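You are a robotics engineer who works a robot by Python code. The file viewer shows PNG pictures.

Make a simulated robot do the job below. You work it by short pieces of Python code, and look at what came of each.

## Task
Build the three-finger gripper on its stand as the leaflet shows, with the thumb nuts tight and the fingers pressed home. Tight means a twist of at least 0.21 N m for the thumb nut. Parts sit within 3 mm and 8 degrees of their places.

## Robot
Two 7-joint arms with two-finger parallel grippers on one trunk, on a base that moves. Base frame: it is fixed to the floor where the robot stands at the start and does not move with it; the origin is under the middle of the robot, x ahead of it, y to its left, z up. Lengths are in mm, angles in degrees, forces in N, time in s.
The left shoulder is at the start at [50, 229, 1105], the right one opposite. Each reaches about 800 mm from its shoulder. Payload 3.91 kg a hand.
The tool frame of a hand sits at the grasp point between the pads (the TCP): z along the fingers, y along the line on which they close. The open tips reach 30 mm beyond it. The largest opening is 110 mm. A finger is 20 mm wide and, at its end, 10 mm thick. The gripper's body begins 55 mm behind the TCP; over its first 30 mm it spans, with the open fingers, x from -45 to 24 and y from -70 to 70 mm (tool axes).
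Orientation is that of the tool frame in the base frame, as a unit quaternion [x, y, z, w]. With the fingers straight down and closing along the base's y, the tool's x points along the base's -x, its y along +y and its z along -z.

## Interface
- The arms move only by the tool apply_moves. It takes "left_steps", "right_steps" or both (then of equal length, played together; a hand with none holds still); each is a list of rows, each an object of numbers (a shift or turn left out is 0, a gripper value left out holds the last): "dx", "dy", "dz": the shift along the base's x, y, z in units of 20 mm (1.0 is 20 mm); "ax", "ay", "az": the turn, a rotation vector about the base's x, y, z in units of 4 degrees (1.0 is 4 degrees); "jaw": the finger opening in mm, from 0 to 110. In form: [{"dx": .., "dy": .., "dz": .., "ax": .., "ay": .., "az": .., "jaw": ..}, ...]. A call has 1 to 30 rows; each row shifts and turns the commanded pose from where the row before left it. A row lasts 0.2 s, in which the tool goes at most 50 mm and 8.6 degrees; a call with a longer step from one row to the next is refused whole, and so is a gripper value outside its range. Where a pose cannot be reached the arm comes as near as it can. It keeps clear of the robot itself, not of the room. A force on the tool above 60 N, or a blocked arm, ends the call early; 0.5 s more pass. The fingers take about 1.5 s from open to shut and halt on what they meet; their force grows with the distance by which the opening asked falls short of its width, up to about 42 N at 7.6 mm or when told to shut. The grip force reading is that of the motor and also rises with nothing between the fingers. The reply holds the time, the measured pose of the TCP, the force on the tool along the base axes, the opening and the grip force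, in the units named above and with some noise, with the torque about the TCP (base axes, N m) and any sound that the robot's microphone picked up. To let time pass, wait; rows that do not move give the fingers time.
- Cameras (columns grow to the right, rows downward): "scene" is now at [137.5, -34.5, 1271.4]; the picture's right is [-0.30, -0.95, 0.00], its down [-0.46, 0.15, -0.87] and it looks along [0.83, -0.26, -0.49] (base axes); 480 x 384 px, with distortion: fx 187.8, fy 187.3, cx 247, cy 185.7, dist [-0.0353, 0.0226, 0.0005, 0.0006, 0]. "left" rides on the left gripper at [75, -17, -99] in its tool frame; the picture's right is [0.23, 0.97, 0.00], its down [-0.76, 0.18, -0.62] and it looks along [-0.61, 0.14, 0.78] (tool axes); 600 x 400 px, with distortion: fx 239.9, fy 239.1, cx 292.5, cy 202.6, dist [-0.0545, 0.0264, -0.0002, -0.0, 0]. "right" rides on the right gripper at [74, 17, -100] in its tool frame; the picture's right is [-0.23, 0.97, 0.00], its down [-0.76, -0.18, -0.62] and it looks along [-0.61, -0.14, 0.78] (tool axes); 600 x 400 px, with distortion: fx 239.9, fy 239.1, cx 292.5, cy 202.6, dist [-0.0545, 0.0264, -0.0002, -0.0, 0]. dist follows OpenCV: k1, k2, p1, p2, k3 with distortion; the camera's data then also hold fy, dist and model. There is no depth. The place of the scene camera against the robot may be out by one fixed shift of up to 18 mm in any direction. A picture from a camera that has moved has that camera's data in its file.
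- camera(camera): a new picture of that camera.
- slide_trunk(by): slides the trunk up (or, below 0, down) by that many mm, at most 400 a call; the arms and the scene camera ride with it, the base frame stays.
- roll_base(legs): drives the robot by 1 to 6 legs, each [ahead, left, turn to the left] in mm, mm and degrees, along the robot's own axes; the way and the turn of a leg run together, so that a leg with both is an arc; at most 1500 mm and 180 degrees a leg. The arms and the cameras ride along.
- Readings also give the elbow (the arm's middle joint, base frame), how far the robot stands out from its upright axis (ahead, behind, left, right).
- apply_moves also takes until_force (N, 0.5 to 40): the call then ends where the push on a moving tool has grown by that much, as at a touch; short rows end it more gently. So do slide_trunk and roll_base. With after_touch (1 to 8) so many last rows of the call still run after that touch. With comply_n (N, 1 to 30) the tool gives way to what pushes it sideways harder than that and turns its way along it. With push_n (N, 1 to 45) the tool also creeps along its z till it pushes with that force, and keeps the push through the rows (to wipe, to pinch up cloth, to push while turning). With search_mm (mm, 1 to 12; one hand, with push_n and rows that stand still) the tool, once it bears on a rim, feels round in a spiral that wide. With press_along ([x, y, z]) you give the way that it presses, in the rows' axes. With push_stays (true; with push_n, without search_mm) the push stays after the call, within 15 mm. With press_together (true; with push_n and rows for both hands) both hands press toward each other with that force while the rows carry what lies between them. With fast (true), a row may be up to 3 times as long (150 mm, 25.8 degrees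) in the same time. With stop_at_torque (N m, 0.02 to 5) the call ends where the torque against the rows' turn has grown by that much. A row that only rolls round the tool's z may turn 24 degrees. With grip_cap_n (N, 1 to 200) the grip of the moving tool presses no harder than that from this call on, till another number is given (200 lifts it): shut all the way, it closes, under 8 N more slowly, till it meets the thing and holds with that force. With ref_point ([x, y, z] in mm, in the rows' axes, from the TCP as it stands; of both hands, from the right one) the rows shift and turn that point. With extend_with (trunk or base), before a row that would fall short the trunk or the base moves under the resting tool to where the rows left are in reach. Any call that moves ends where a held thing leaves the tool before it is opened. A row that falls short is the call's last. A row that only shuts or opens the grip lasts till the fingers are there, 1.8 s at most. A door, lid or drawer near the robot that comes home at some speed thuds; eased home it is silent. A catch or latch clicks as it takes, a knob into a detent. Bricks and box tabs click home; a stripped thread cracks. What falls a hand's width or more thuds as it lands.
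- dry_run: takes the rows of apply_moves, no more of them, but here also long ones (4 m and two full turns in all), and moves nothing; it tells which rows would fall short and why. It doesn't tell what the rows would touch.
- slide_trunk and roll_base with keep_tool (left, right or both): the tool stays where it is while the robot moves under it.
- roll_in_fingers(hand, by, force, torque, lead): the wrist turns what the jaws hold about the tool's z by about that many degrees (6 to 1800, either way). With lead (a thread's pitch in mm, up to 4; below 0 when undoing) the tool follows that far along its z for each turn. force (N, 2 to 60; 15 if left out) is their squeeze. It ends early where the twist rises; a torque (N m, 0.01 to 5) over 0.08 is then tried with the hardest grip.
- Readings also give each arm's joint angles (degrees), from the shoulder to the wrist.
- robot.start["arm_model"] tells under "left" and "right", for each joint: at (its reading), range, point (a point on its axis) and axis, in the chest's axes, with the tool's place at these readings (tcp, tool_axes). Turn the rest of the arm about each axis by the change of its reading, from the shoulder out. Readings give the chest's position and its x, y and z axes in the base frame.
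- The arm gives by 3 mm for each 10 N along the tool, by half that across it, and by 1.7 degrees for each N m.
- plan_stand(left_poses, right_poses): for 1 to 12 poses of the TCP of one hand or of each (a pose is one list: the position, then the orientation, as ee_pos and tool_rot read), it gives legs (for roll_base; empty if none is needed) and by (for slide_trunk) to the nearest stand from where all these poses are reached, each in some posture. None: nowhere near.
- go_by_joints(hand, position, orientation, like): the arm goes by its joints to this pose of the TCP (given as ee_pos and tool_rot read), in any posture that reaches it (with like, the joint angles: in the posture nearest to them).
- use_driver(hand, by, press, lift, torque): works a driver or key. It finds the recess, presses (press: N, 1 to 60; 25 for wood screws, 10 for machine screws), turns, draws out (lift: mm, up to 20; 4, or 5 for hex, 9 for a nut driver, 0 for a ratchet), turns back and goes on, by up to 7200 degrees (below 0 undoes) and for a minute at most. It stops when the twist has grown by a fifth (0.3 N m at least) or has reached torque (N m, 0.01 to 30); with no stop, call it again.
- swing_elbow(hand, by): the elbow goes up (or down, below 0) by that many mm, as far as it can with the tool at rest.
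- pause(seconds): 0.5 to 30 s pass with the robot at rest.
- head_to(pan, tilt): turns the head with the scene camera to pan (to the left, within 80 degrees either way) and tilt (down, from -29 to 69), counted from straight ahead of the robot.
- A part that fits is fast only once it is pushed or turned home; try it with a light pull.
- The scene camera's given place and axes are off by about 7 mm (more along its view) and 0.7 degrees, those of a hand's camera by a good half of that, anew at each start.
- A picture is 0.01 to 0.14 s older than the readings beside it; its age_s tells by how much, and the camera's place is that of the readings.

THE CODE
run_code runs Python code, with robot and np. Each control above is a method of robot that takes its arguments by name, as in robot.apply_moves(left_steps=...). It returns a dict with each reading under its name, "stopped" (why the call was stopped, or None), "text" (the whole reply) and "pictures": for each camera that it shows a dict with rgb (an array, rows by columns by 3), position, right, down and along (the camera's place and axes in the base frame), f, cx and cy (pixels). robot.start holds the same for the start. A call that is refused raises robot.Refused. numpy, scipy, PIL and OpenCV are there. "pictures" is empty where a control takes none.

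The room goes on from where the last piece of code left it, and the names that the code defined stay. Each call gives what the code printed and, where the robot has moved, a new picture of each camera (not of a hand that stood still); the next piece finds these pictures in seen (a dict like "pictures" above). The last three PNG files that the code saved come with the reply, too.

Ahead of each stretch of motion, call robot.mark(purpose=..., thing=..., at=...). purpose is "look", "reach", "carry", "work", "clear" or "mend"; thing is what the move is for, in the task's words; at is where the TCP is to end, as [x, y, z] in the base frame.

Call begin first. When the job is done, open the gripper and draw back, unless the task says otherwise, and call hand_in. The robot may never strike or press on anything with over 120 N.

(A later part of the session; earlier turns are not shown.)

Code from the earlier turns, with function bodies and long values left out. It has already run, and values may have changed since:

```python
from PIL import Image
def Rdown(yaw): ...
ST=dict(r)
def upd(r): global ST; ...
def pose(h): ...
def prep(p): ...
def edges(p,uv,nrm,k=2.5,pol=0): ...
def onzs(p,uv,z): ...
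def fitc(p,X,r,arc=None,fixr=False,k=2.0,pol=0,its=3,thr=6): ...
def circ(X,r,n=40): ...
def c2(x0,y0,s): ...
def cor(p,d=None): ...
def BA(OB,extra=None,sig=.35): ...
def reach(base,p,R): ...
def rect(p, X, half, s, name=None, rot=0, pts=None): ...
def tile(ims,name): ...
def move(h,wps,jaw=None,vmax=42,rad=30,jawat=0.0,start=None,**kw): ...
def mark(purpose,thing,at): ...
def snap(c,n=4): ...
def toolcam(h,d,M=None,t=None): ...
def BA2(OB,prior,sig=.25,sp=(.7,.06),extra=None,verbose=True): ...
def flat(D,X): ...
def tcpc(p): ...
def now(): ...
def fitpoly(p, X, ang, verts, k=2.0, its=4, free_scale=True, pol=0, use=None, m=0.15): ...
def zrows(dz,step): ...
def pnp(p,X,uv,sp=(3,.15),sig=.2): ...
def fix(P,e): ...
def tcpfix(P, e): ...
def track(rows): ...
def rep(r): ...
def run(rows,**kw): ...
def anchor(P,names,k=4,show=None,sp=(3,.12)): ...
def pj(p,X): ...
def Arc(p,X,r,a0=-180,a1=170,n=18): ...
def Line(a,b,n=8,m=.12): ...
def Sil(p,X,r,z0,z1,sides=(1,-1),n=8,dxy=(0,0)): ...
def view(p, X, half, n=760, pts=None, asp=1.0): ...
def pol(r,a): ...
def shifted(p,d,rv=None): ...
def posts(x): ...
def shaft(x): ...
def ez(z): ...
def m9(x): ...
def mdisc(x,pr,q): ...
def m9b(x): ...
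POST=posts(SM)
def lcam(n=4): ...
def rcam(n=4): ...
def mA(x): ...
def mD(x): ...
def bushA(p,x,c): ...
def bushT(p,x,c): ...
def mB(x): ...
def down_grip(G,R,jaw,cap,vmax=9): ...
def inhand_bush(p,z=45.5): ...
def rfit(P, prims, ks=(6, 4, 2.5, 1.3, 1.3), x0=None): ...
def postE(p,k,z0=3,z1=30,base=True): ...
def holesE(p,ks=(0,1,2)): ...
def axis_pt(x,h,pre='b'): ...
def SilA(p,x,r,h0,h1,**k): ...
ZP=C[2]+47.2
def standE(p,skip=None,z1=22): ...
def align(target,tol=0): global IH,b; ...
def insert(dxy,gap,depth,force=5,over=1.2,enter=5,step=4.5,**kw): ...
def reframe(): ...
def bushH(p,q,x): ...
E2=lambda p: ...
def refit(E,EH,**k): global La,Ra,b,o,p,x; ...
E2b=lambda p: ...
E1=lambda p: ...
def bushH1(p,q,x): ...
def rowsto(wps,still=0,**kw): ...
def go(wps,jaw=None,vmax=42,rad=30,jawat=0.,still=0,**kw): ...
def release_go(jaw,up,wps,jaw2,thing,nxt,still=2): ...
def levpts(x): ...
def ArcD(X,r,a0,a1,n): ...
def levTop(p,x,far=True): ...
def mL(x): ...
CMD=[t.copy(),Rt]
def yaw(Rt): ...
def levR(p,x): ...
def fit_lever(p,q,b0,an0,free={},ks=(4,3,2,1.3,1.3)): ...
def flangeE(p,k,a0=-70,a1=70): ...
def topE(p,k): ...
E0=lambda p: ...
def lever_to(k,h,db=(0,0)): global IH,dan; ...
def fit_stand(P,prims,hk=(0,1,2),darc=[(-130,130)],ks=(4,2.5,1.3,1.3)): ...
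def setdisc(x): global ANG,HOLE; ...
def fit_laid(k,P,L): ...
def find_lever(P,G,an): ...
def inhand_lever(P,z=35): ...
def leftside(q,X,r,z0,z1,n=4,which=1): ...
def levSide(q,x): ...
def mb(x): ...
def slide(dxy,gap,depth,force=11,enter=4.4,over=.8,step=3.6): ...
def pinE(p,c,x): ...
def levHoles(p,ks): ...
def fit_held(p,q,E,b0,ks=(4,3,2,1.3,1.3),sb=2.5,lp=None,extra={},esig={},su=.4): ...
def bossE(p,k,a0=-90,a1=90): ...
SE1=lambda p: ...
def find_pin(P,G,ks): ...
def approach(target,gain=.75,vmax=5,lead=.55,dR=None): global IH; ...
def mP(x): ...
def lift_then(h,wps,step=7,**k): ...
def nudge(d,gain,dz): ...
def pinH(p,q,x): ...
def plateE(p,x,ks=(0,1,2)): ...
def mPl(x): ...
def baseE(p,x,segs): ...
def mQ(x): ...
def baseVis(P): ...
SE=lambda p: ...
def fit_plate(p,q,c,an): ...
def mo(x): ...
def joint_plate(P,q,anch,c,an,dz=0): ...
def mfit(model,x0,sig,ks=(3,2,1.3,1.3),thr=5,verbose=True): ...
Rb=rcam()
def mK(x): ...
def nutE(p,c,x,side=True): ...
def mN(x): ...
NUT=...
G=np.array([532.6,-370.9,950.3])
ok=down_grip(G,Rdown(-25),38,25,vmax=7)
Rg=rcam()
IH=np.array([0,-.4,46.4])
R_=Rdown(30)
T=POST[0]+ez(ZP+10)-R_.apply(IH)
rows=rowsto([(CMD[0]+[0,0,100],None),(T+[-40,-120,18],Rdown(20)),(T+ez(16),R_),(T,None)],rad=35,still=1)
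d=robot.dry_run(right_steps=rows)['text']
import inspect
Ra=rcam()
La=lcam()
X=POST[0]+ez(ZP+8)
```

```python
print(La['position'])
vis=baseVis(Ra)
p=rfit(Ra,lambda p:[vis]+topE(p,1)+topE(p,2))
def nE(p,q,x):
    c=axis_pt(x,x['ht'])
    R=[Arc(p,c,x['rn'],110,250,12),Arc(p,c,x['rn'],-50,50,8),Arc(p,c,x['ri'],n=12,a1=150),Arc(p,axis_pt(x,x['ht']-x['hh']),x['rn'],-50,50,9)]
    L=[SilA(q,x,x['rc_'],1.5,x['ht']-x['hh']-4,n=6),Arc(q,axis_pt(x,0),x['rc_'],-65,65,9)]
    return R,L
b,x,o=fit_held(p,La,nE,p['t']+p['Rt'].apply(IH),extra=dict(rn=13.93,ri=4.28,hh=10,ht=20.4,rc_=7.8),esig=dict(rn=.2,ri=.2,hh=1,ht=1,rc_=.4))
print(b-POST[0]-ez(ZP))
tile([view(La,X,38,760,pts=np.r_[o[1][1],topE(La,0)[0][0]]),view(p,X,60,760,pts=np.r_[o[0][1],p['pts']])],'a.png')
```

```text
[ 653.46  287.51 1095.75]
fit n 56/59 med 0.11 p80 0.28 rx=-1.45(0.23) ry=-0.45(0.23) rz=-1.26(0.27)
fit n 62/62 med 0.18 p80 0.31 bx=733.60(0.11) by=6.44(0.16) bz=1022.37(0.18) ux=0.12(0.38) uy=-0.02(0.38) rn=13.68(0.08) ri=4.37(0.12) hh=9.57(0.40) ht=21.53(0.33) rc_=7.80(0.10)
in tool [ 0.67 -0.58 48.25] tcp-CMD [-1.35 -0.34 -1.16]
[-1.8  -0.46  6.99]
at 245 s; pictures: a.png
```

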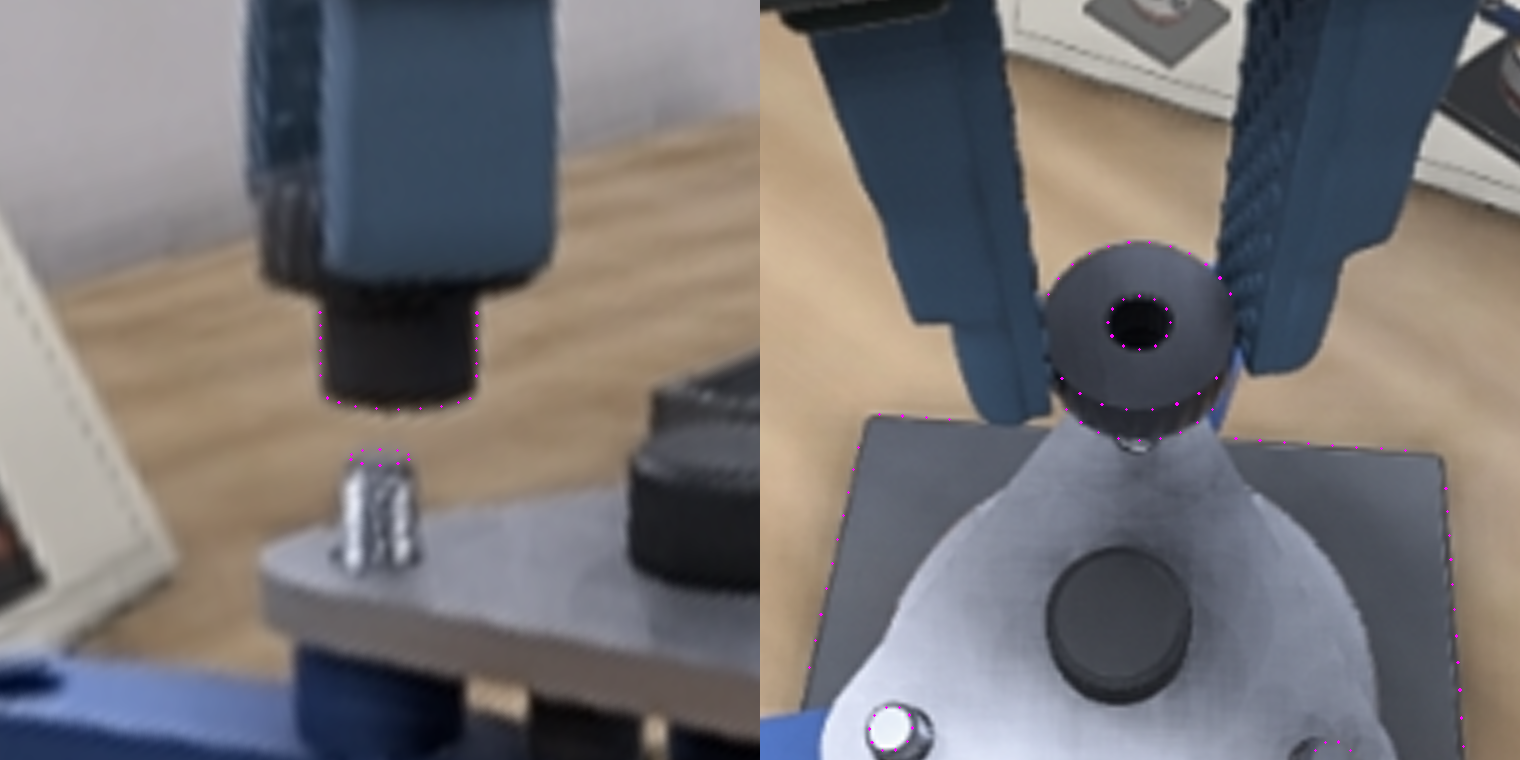

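```python
NX=dict(rn=13.7,ri=4.35,hh=9.6,ht=21.5,rc_=7.8)
def nutfit(k,b0=None,show=True):
    global Ra,La,p,b,x,o
    Ra=rcam();La=lcam();vis=baseVis(Ra)
    p=rfit(Ra,lambda p:[vis]+sum([topE(p,j) for j in FREE if j!=k],[]))
    b,x,o=fit_held(p,La,nE,p['t']+p['Rt'].apply(IH) if b0 is None else b0,extra=NX,esig=dict(ht=.3))
    print('nut - post tip',b-POST[k]-ez(ZP))
    X=POST[k]+ez(ZP+5)
    if show: tile([view(La,X,38,760,pts=np.r_[o[1][1],topE(La,k)[0][0]]),view(p,X,60,760,pts=np.r_[o[0][1],p['pts']])],'a.png')
FREE=[0,1,2]
mark('carry','thumb nut',POST[0]+ez(ZP+48))
approach(POST[0]+ez(ZP+2.5),vmax=3)
nutfit(0)
```

```text
t 246.2 CMD [ 735.65    7.38 1066.13] cam-CMD [ 0.52 -0.41  0.93] rd-CMD [ 2.15 -0.08  0.87] yaw 29.84 lean [0.01 0.63] F [0.5, 0.2, -0.9] T [-0.01, 0.02, -0.02] open 26.5 g 24.3 j7 -150.5 
fit n 57/57 med 0.11 p80 0.30 rx=0.59(0.22) ry=-0.53(0.21) rz=0.54(0.27)
fit n 62/62 med 0.15 p80 0.30 bx=736.13(0.10) by=6.49(0.16) bz=1018.55(0.16) ux=0.08(0.35) uy=-0.06(0.38) ht=21.53(0.22)
in tool [ 0.66 -0.59 48.22] tcp-CMD [ 0.71 -0.47  0.65]
nut - post tip [ 0.73 -0.42  3.17]
at 246 s; pictures: scene, right, a.png
```

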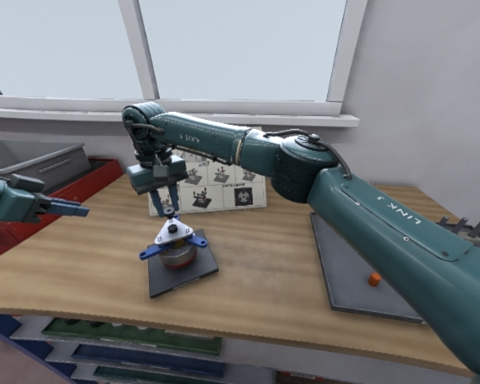

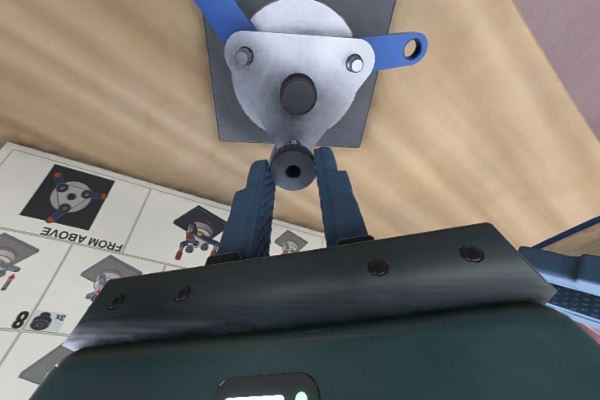

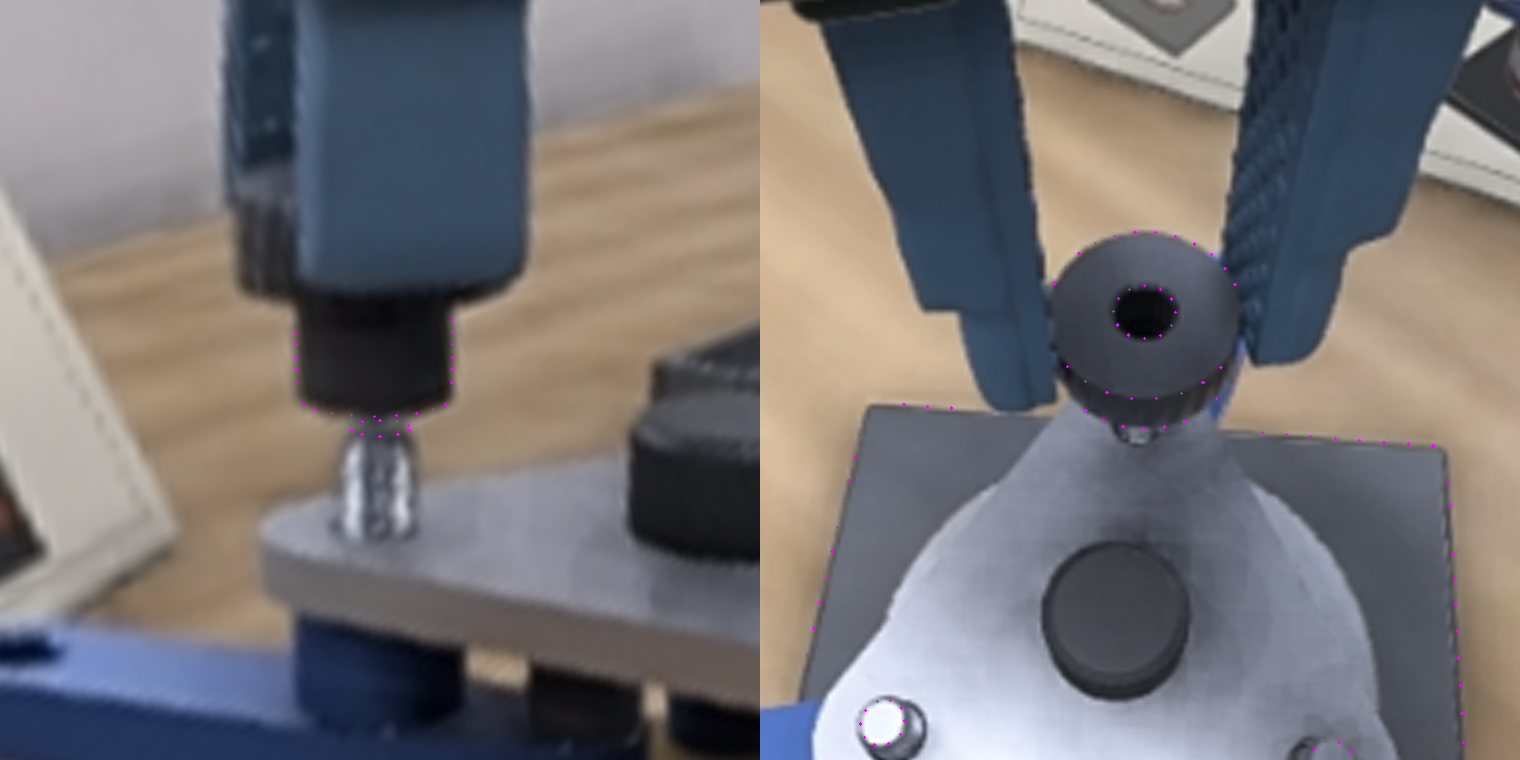

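```python
rows=[dict(dx=-.2/20,dy=.15/20,dz=-2.2/20)]+zrows(-7,1.15)
r=run(rows,until_force=4,comply_n=2);print(r['stopped'])
CMD[0][2]=now()[0][2]-.3
nutfit(0)
```

```text
t 248.5 CMD [ 735.45    7.53 1056.93] cam-CMD [-0.51  0.84  1.54] rd-CMD [-0.35  1.27  1.87] yaw 29.84 lean [-0.06  0.63] F [-0.3, -0.3, -0.2] T [0.03, 0.02, 0.06] open 26.5 g 24.8 j7 -150.1 ["stopped in row 8 (right hand): the force on the tool changed by as much as was asked; the commanded pose now lies on the row's line, as far along as the tool got"]
stopped in row 8 (right hand): the force on the tool changed by as much as was asked; the commanded pose now lies on the row's line, as far along as the tool got
fit n 58/58 med 0.19 p80 0.32 rx=0.11(0.21) ry=-0.12(0.21) rz=-0.04(0.25)
fit n 59/62 med 0.19 p80 0.40 bx=735.53(0.11) by=7.03(0.17) bz=1009.65(0.18) ux=0.10(0.35) uy=-0.03(0.39) ht=21.63(0.23)
in tool [ 0.65 -0.65 48.61] tcp-CMD [ 0.28 -0.04  0.11]
nut - post tip [ 0.13  0.12 -5.73]
at 249 s; pictures: scene, right, a.png
```

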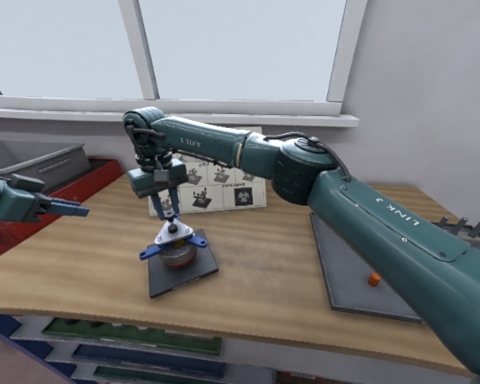

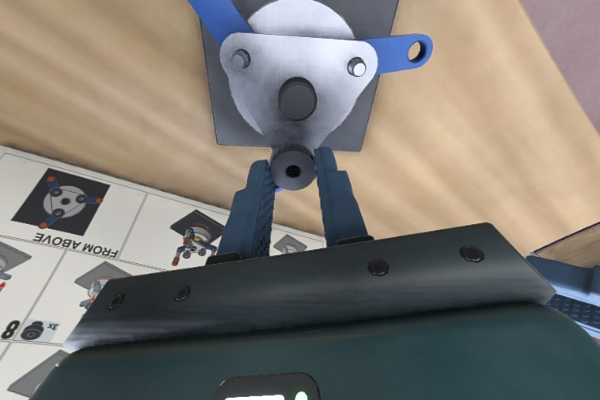

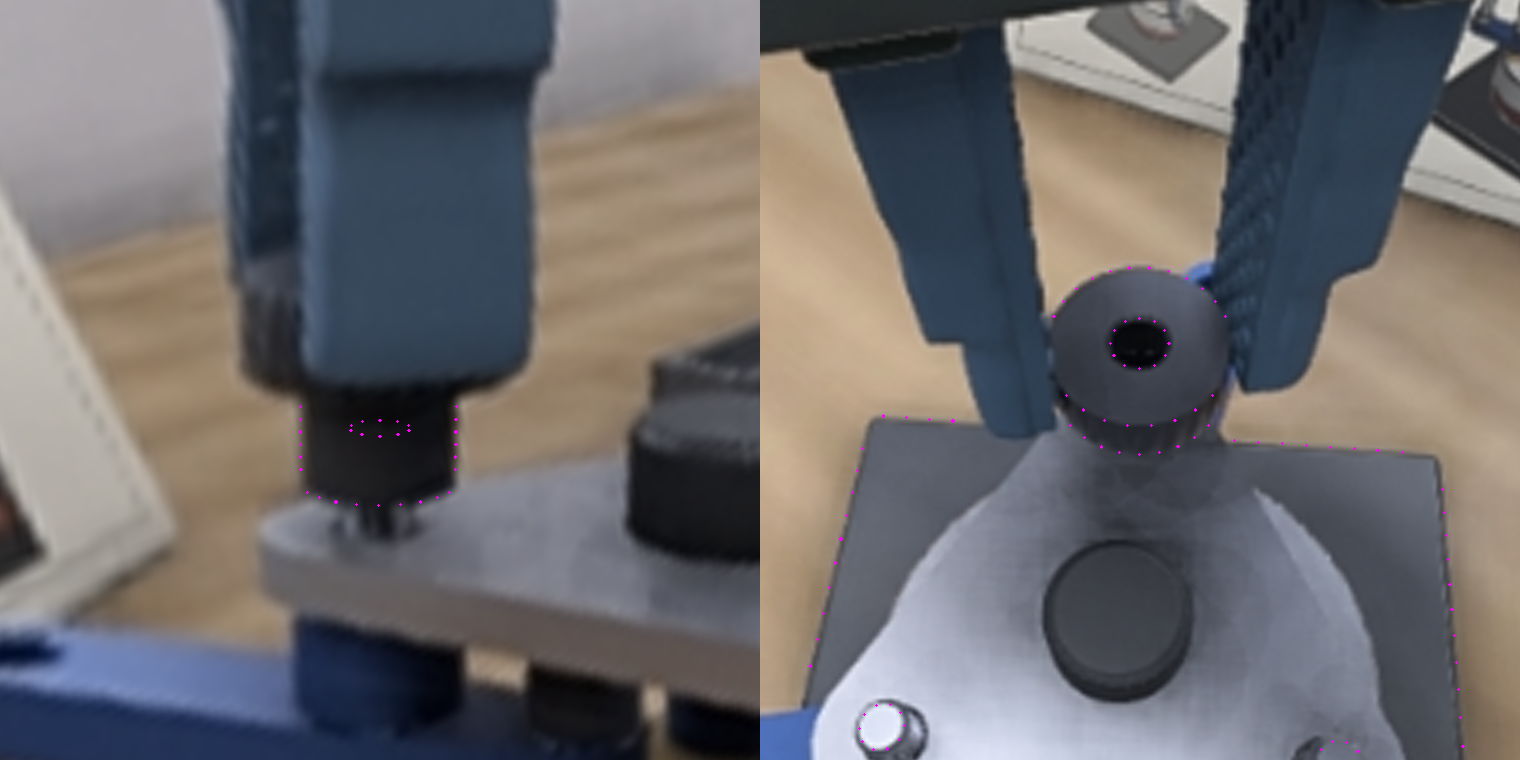

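```python
def rollrows(deg,step=20):
    n=int(np.ceil(abs(deg)/step));a=CMD[1].apply([0,0,1.])*deg/n/4
    return [dict(ax=a[0],ay=a[1],az=a[2])]*n
mark('work','thumb nut',CMD[0]-ez(1))
rows=rollrows(300)
print(robot.dry_run(right_steps=rows)['text'])
r=run(rows,push_n=4,stop_at_torque=.2);print(r['stopped']);print(r['text'])
La=lcam();X=POST[0]+ez(ZP+5)
tile([view(La,X,38,760),view(rcam(),X,80,760)],'a.png')
```

```text
every row is in reach
t 252.0 CMD [ 735.45    7.53 1058.17] cam-CMD [-1.85  0.74 -1.37] rd-CMD [0.45 0.67 0.03] yaw 89.71 lean [-0.39  0.55] F [-0.4, 2.4, 2.0] T [0.02, 0.0, 0.04] open 26.5 g 24.8 j7 149.6 
None
t: 252.0
left_ee_pos: [752.1, 219.0, 1077.0]
left_tool_rot: [0.331, 0.861, -0.125, 0.366]
left_contact_force: [-0.1, 0.2, -0.5]
left_torque: [-0.03, -0.01, 0.05]
left_opening: 29.9
left_grasp_force: 0.0
left_joint angles: [100.3, 66.4, -95.1, 97.9, 104.9, -49.4, -16.5]
left_elbow: [376.5, 435.4, 1188.7]
right_ee_pos: [735.9, 8.2, 1058.2]
right_tool_rot: [-0.706, 0.709, 0.006, 0.002]
right_contact_force: [-0.4, 2.4, 2.0]
right_torque: [0.02, 0.0, 0.04]
right_opening: 26.5
right_grasp_force: 24.8
right_joint angles: [98.9, -6.2, -88.4, 50.1, -83.0, 95.8, 149.6]
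right_elbow: [567.8, -239.3, 1216.4]
right joints allow a turn about the tool's z of: [20.0, -320.0]
trunk travel left (down, up): [-386.0, 117.0]
robot x, y, heading: [211.4, -78.5, 2.6]
stands out: [593.0, 295.0, 567.0, 295.0]
chest position: [206.5, -78.4, 1165.4]
chest axes: [[0.9991, 0.0424, 0.0003], [-0.0424, 0.9991, -0.0003], [-0.0003, 0.0003, 1.0]]
head pan, tilt: [-15.0, 30.1]
stops so far: 1
at 252 s; pictures: scene, right, a.png
```

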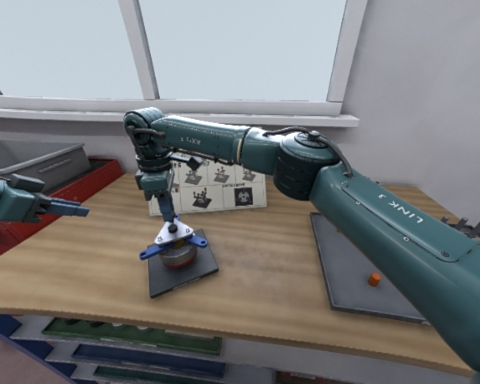

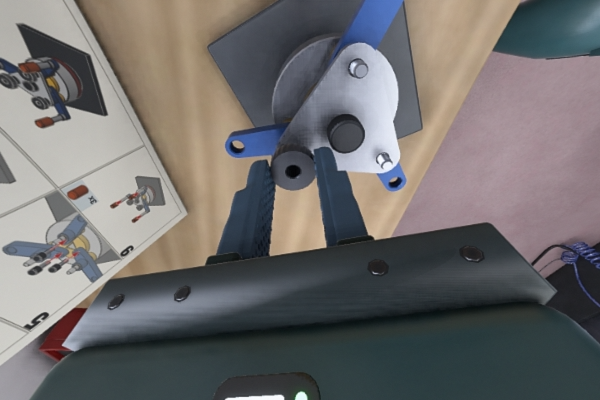

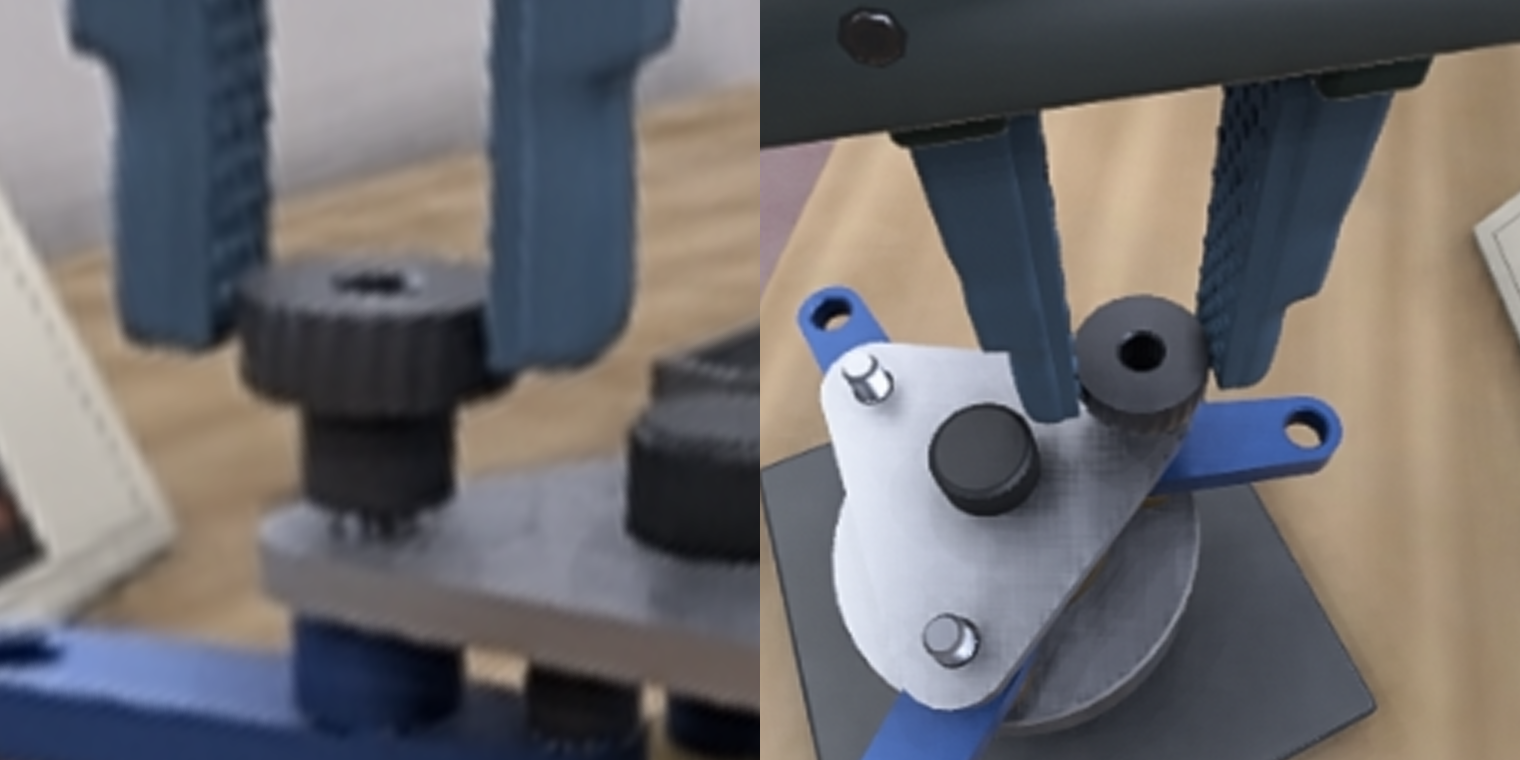

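```python
def nutz(q,k,z0):
    def m(x):
        c=np.array([*POST[k][:2],x['z']])+x['d']*np.array([1,0,0])
        return [(q,[Sil(q,c,7.8,x['z']+1.5,x['z']+7,n=6),Arc(q,c,7.8,-65,65,11)])]
    x,o=mfit(m,dict(z=z0,d=0),dict(z=2,d=1),ks=(2,1.3,1.3));return x,o
x,o=nutz(La,0,1008.7)
r=upd(robot.roll_in_fingers(hand='right',by=1500,lead=1.25,torque=.32));print(r['text'])
La=lcam();x,o=nutz(La,0,1005)
tile([view(La,X,38,760,pts=o[0][1]),Image.fromarray(snap('right')['rgb'])],'a.png')
```

```text
fit n 23/23 med 0.10 p80 0.22 z=1008.51(0.17) d=0.17(0.10)
t: 320.5
left_ee_pos: [752.4, 218.6, 1076.9]
left_tool_rot: [0.331, 0.861, -0.125, 0.366]
left_contact_force: [0.1, 0.4, 0.1]
left_mean force: [-0.23, 0.03, 0.07]
left_torque: [-0.01, 0.01, -0.02]
left_opening: 29.9
left_grasp_force: 0.0
left_joint angles: [100.3, 66.4, -95.1, 97.9, 104.9, -49.4, -16.5]
left_elbow: [376.5, 435.4, 1188.7]
right_ee_pos: [735.8, 9.0, 1054.4]
right_tool_rot: [-0.698, 0.716, 0.002, 0.007]
right_contact_force: [0.4, -0.1, -0.2]
right_mean force: [0.18, 0.31, 0.18]
right_torque: [-0.01, -0.03, -0.03]
right_opening: 41.1
right_grasp_force: 0.0
right_joint angles: [100.4, -5.6, -92.0, 51.6, -79.9, 93.2, 151.3]
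right_elbow: [567.1, -245.0, 1217.9]
trunk travel left (down, up): [-386.0, 117.0]
robot x, y, heading: [211.4, -78.5, 2.6]
stands out: [594.0, 295.0, 567.0, 295.0]
chest position: [206.7, -78.7, 1165.4]
chest axes: [[0.9991, 0.0423, 0.0], [-0.0423, 0.9991, 0.0], [0.0, 0.0, 1.0]]
head pan, tilt: [-15.0, 30.1]
stops so far: 1
fingers rolled: 1080.0
strokes: 7
fit n 23/23 med 0.09 p80 0.11 z=1004.77(0.14) d=0.09(0.11)
at 321 s; pictures: scene, right, a.png
```

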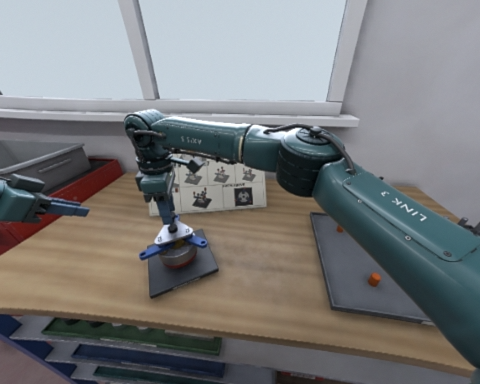

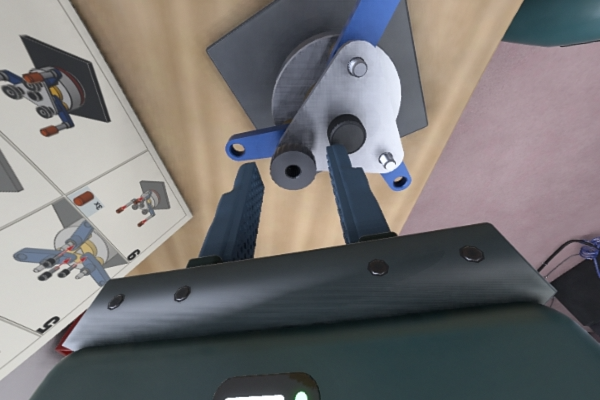

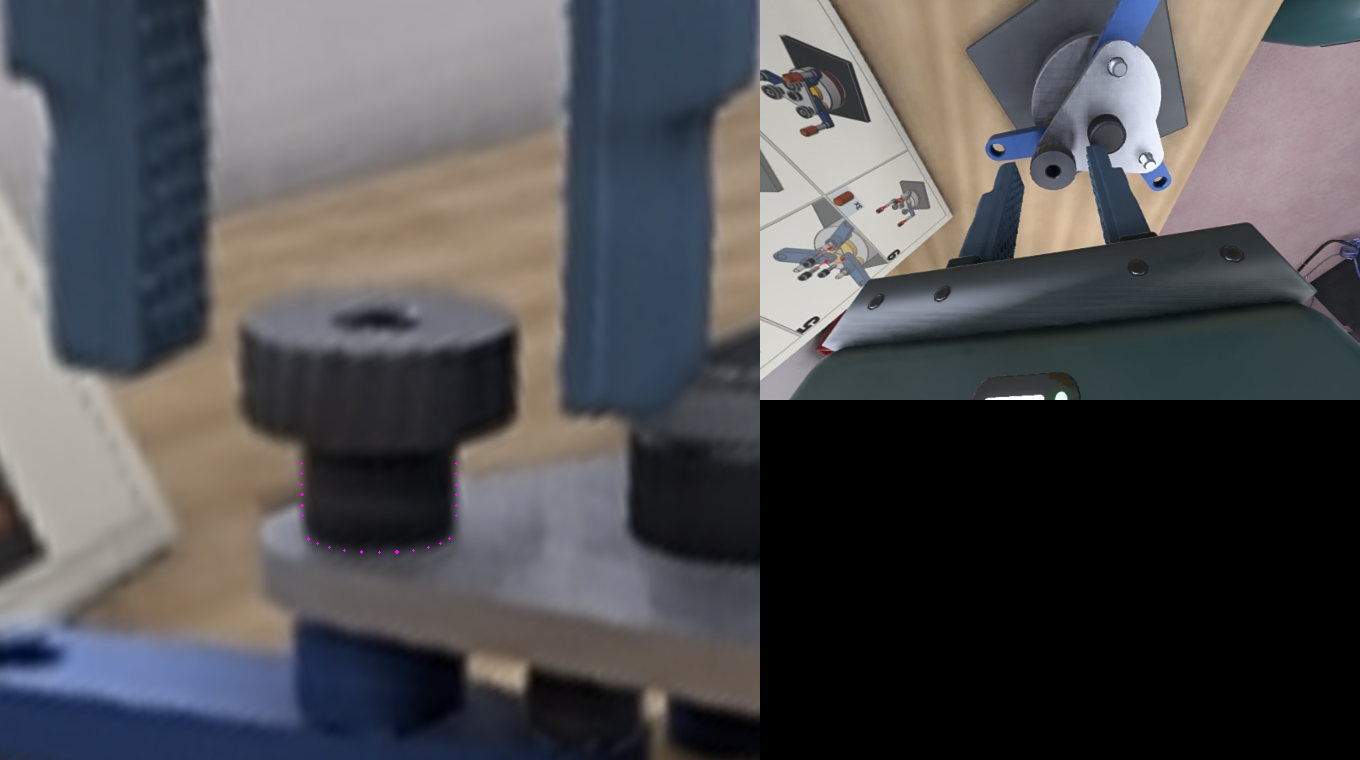

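```python
print({k:v for k,v in r.items() if k not in('pictures','text') and not k.startswith('left')})
```

```text
{'stopped': None, 't': 320.5, 'right_ee_pos': [735.8, 9.0, 1054.4], 'right_tool_rot': [-0.698, 0.716, 0.002, 0.007], 'right_contact_force': [0.4, -0.1, -0.2], 'right_mean force': [0.18, 0.31, 0.18], 'right_torque': [-0.01, -0.03, -0.03], 'right_opening': 41.1, 'right_grasp_force': 0.0, 'right_joint angles': [100.4, -5.6, -92.0, 51.6, -79.9, 93.2, 151.3], 'right_elbow': [567.1, -245.0, 1217.9], 'trunk travel left (down, up)': [-386.0, 117.0], 'robot x, y, heading': [211.4, -78.5, 2.6], 'stands out': [594.0, 295.0, 567.0, 295.0], 'chest position': [206.7, -78.7, 1165.4], 'chest axes': [[0.9991, 0.0423, 0.0], [-0.0423, 0.9991, 0.0], [0.0, 0.0, 1.0]], 'head pan, tilt': [-15.0, 30.1], 'stops so far': 1, 'fingers rolled': 1080.0, 'strokes': 7}
at 321 s; pictures: none, as the robot has not moved
```

```python
def short(r): print('\n'.join(l for l in r['text'].split('\n') if not l.startswith(('left','trunk','robot x','stands','chest','head','right_elbow'))))
r=upd(robot.roll_in_fingers(hand='right',by=360,lead=1.25,torque=.32));short(r)
La=lcam();x,o=nutz(La,0,1005)
tile([view(La,X,38,760,pts=o[0][1]),Image.fromarray(snap('right')['rgb'])],'a.png')
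```

```text
t: 364.5
right_ee_pos: [735.6, 8.5, 1054.0]
right_tool_rot: [0.963, -0.271, -0.001, -0.007]
right_contact_force: [0.3, 0.2, -0.2]
right_mean force: [0.19, 0.11, 0.08]
right_torque: [0.01, 0.0, 0.01]
right_opening: 42.3
right_grasp_force: 0.0
right_joint angles: [99.5, -5.6, -90.4, 51.5, -81.5, 94.1, 91.4]
stops so far: 1
fingers rolled: 320.0
strokes: 6
stopped: the twist at the wrist rose to the torque asked for
fit n 23/23 med 0.10 p80 0.20 z=1004.47(0.15) d=0.09(0.10)
at 365 s; pictures: scene, right, a.png
```

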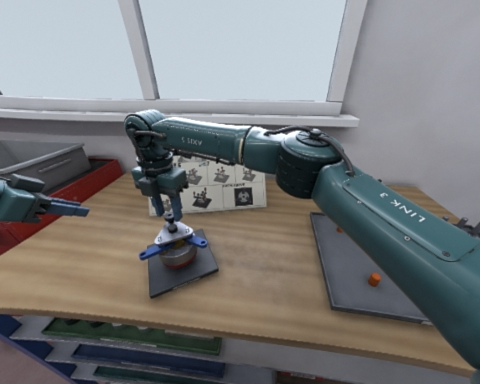

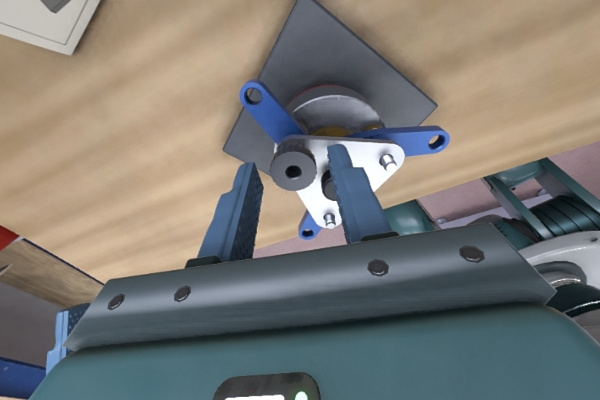

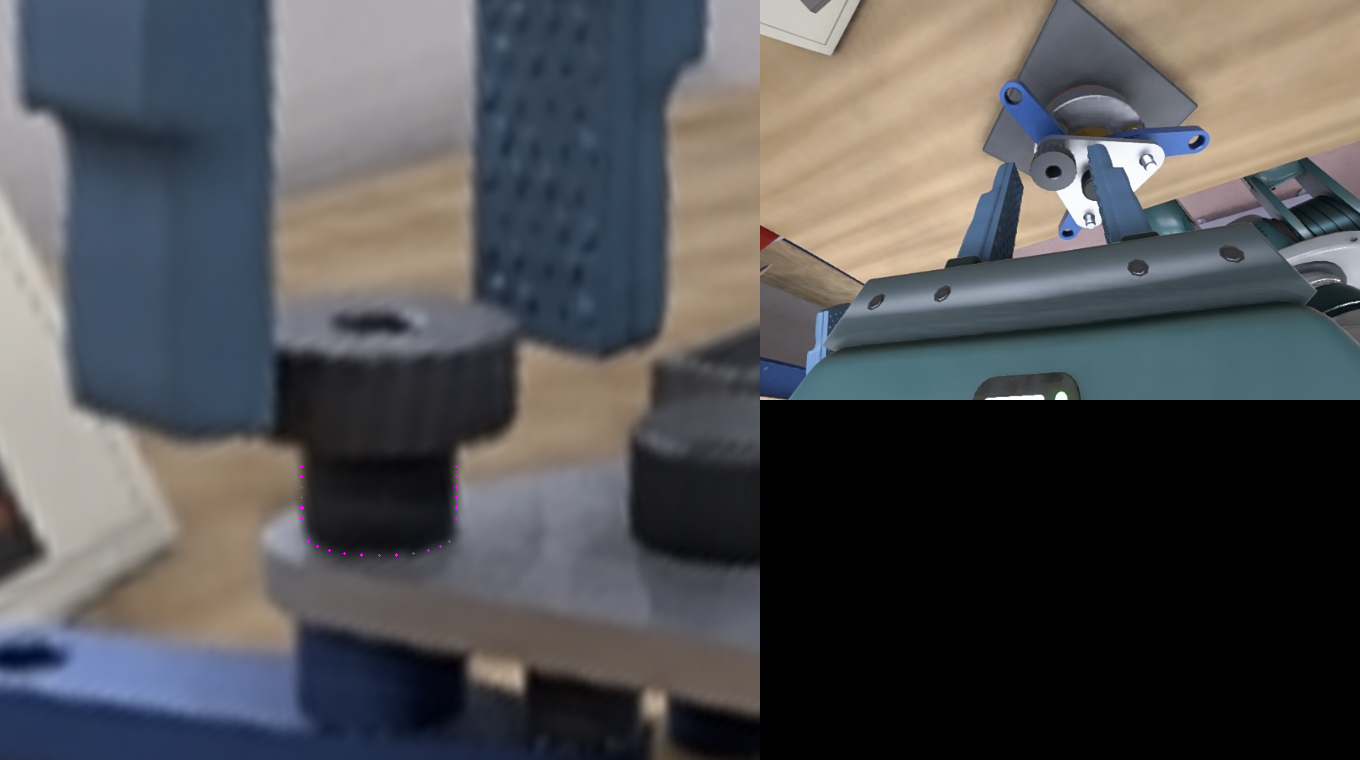

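```python
CMD[1]=now()[1];reframe();Rb=rcam();FREE=[1,2]
print(yaw(CMD[1]),CMD[0])
H=np.array([690.4,-574.3,985.])
y0=yaw(CMD[1])-360
wps=[(CMD[0]+ez(34),Rdown(y0+6)),(np.array([715,-300,1075.]),Rdown((y0-85)/2+5)),(H+ez(25),Rdown(-88)),(H,Rdown(-85))]
rows=rowsto(wps,jaw=44,rad=40,still=2);print(len(rows));print(robot.dry_run(right_steps=rows[:30])['text'])
P_=CMD[0]+np.cumsum([[20*q.get(k,0) for k in('dx','dy','dz')] for q in rows],0);print(np.c_[P_,[4*q.get('az',0) for q in rows]].round(1))
```

```text
148.56407478892916 [ 735.19    6.52 1052.99]
21
every row is in reach
[[ 735.2    6.5 1066.2    2.3]
 [ 734.4   -5.2 1085.1    5.8]
 [ 732.   -41.2 1085.1    7.6]
 [ 729.6  -78.4 1083.7    7.6]
 [ 727.1 -115.6 1082.2    7.6]
 [ 724.7 -152.9 1080.8    7.6]
 [ 722.2 -190.1 1079.3    7.6]
 [ 719.8 -227.4 1077.8    7.6]
 [ 717.3 -264.6 1076.4    7.6]
 [ 714.6 -301.9 1072.9    7.6]
 [ 711.5 -339.4 1065.7    7.6]
 [ 708.1 -377.  1056.8    7.6]
 [ 704.7 -414.5 1047.9    7.6]
 [ 701.4 -452.1 1039.     7.6]
 [ 698.  -489.6 1030.1    7.6]
 [ 694.6 -527.2 1021.2    7.6]
 [ 691.3 -564.3 1011.6    7.6]
 [ 690.4 -574.3  993.3    3.9]
 [ 690.4 -574.3  985.     1. ]
 [ 690.4 -574.3  985.     0. ]
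 [ 690.4 -574.3  985.     0. ]]
at 365 s; pictures: scene
```

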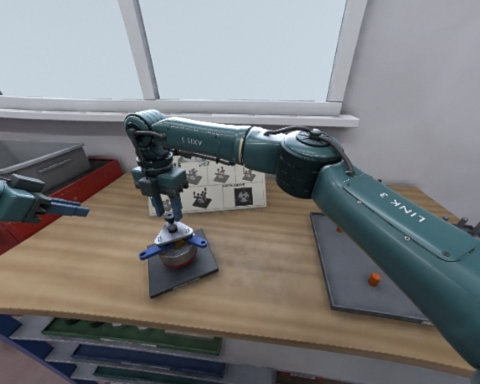

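```python
mark('reach','thumb nut',H-ez(35))
run(rows)
Ra=rcam()
def traynut(P,c0):
    def m(x): return [(P,nutE(P,np.array([x['bx'],x['by'],x['bz']]),x,side=False))]
    x,o=mfit(m,dict(NX,bx=c0[0],by=c0[1],bz=924.),dict(bx=4,by=4,bz=1.),ks=(7,5,3,1.3,1.3));return np.array([x['bx'],x['by'],x['bz']]),o
c,o=traynut(Ra,H);print(c)
tile([view(Ra,c,60,700,pts=o[0][1]),Image.fromarray(Ra['rgb'])],'a.png')
```

```text
t 368.8 CMD [ 690.4 -574.3  985. ] cam-CMD [-0.74 -0.53 -2.16] rd-CMD [-0.6  0.4 -1.8] yaw -84.58 lean [-0.12  0.14] F [0.11, -0.25, -0.45] T [-0.02, 0.0, 0.02] open 44.7 g 0.0 j7 -88.3 
fit n 39/39 med 0.12 p80 0.30 bx=691.08(0.11) by=-574.62(0.32) bz=924.43(0.68)
[ 691.08 -574.62  924.43]
at 369 s; pictures: scene, right, a.png
```

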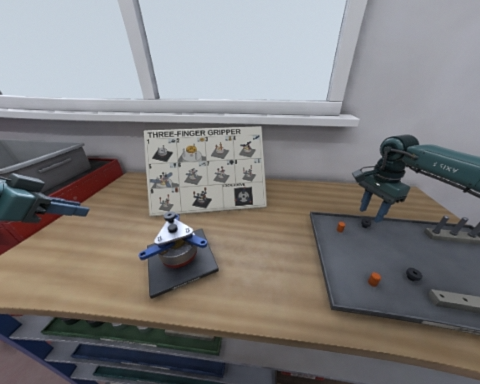

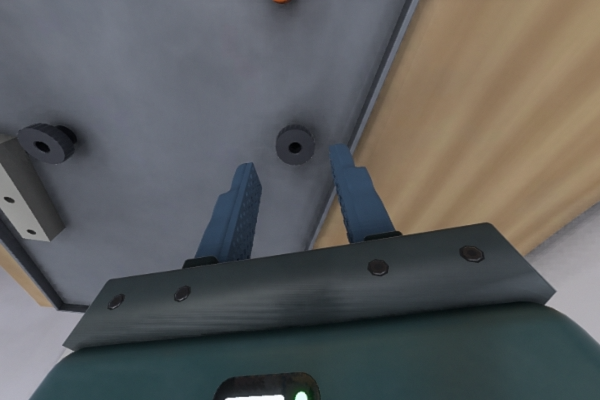

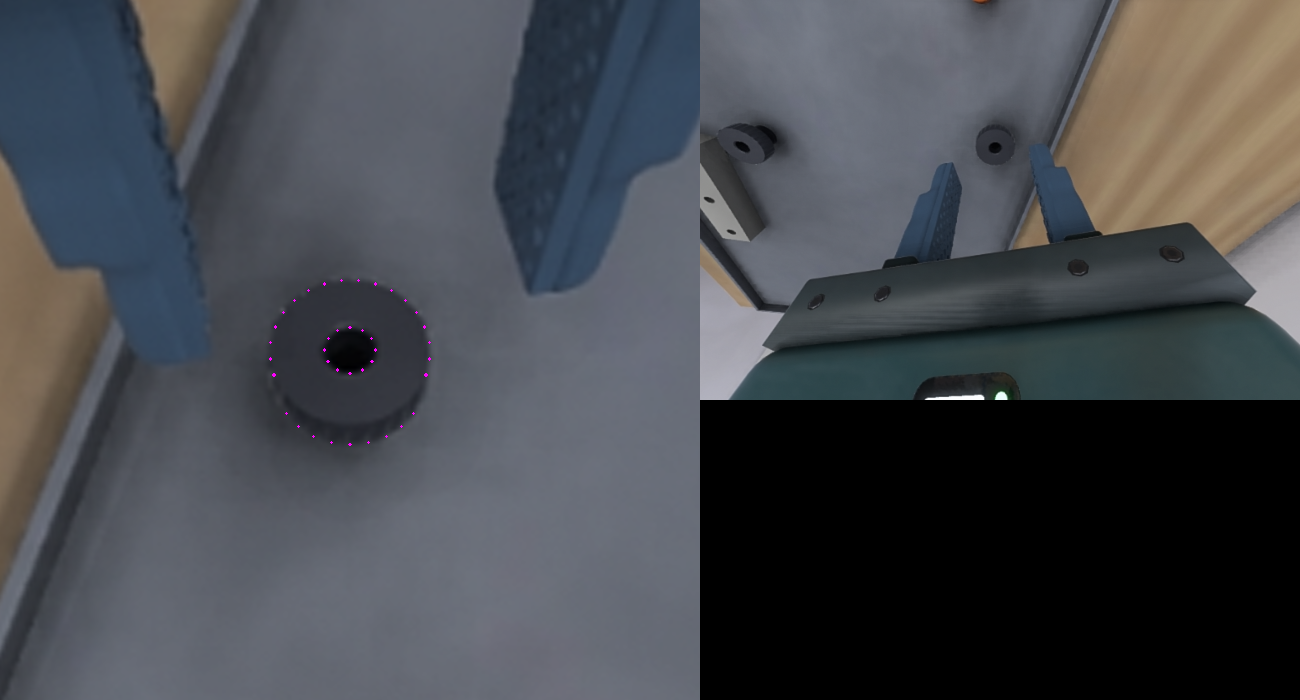

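```python
G=np.array([c[0]-.2,c[1]+.2,950.5])
mark('reach','thumb nut',G)
ok=down_grip(G,Rdown(-85),38,25)
Ra=rcam();c2,o=traynut(Ra,c);ih=Ra['Rt'].inv().apply(c2-CMD[0]);print(ok,ih)
tile([view(Ra,c2,45,600,pts=o[0][1]),Image.fromarray(Ra['rgb'])],'a.png')
```

```text
t 370.9 CMD [ 690.88 -574.42  950.5 ] cam-CMD [-0.89  0.62  1.26] rd-CMD [-1.38  1.92  2.4 ] yaw -84.57 lean [-0.11  0.05] F [0.0, 0.0, 0.1] T [0.01, 0.0, -0.01] open 38.2 g 0.0 j7 -88.0 
t 371.9 CMD [ 690.88 -574.42  950.5 ] cam-CMD [-1.01  0.62  1.16] rd-CMD [-1.48  1.82  2.3 ] yaw -84.58 lean [-0.11  0.05] F [-0.02, 0.02, 0.13] T [-0.01, -0.02, 0.01] open 26.9 g 24.7 j7 -88.0 
fit n 38/39 med 0.28 p80 0.52 bx=690.26(0.11) by=-576.57(0.39) bz=923.09(0.61)
True [-2.1  -0.78 27.41]
at 372 s; pictures: scene, right, a.png
```

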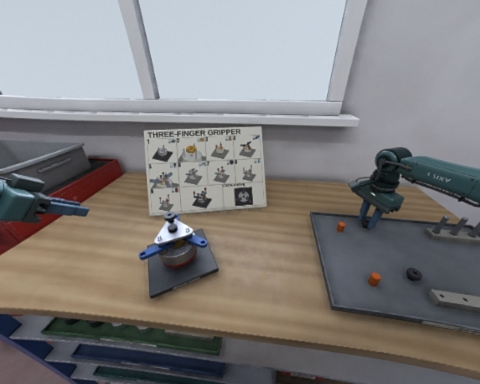

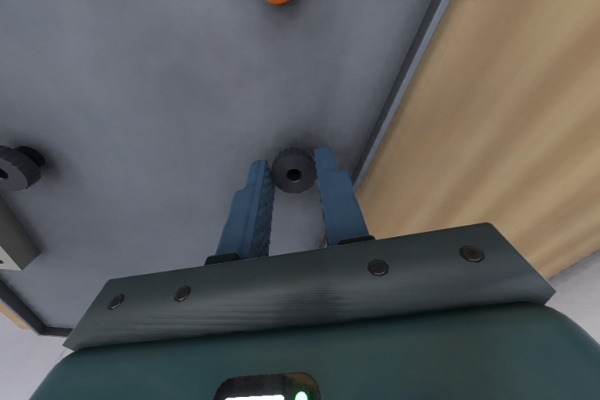

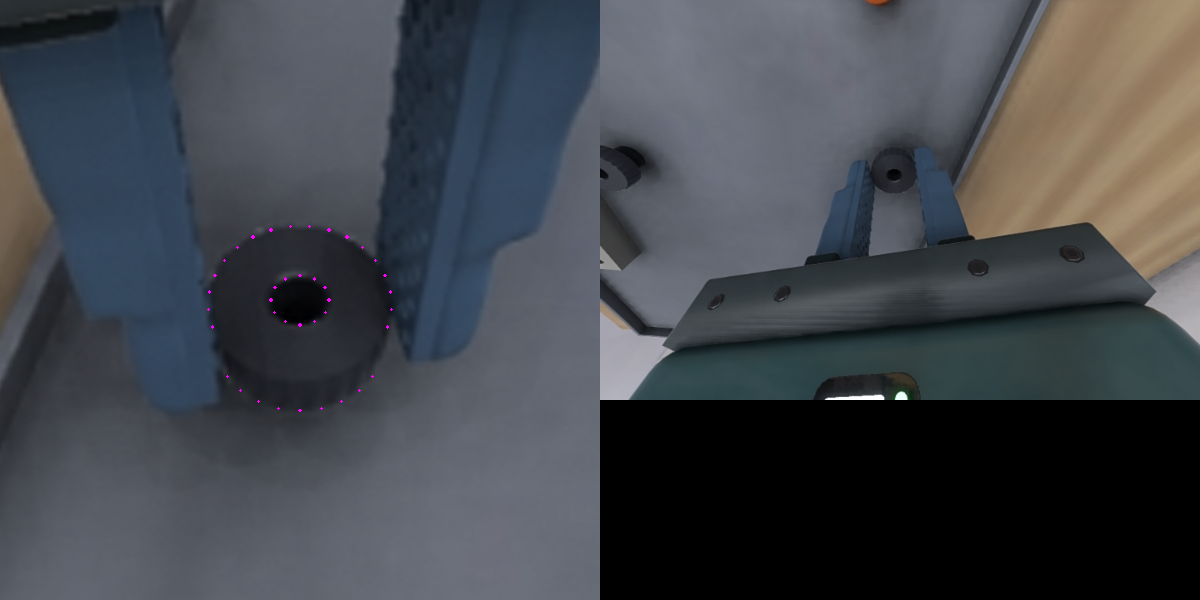

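```python
IH=np.array([-2.3,-.6,49.2]);Rw=Rdown(38);T=POST[2]+ez(ZP+8)-Rw.apply(IH)
mark('carry','thumb nut',T-ez(14))
lift_then(14,[(CMD[0]+[0,15,75],Rdown(-76)),(np.array([690,-130,1100.]),Rdown(22)),(T+ez(20),Rdown(36)),(T,Rw)],rad=40,still=2)
nutfit(2)
```

```text
t 376.6 CMD [ 687.81  -36.77 1072.58] cam-CMD [-1.95  2.63 -0.57] rd-CMD [-0.71  3.27  0.12] yaw 38.28 lean [-0.03 -0.08] F [0.11, 0.27, -0.86] T [0.01, 0.03, -0.02] open 26.9 g 23.9 j7 -146.7 
fit n 38/40 med 0.11 p80 0.22 rx=-0.10(0.39) ry=2.08(0.41) rz=-1.51(0.32)
fit n 60/62 med 0.20 p80 0.39 bx=689.21(0.10) by=-34.02(0.16) bz=1023.18(0.17) ux=0.10(0.35) uy=-0.02(0.38) ht=21.52(0.22)
in tool [-1.56 -0.46 47.92] tcp-CMD [-0.11  2.18 -1.48]
nut - post tip [-0.79  1.81  7.8 ]
at 377 s; pictures: scene, right, a.png
```

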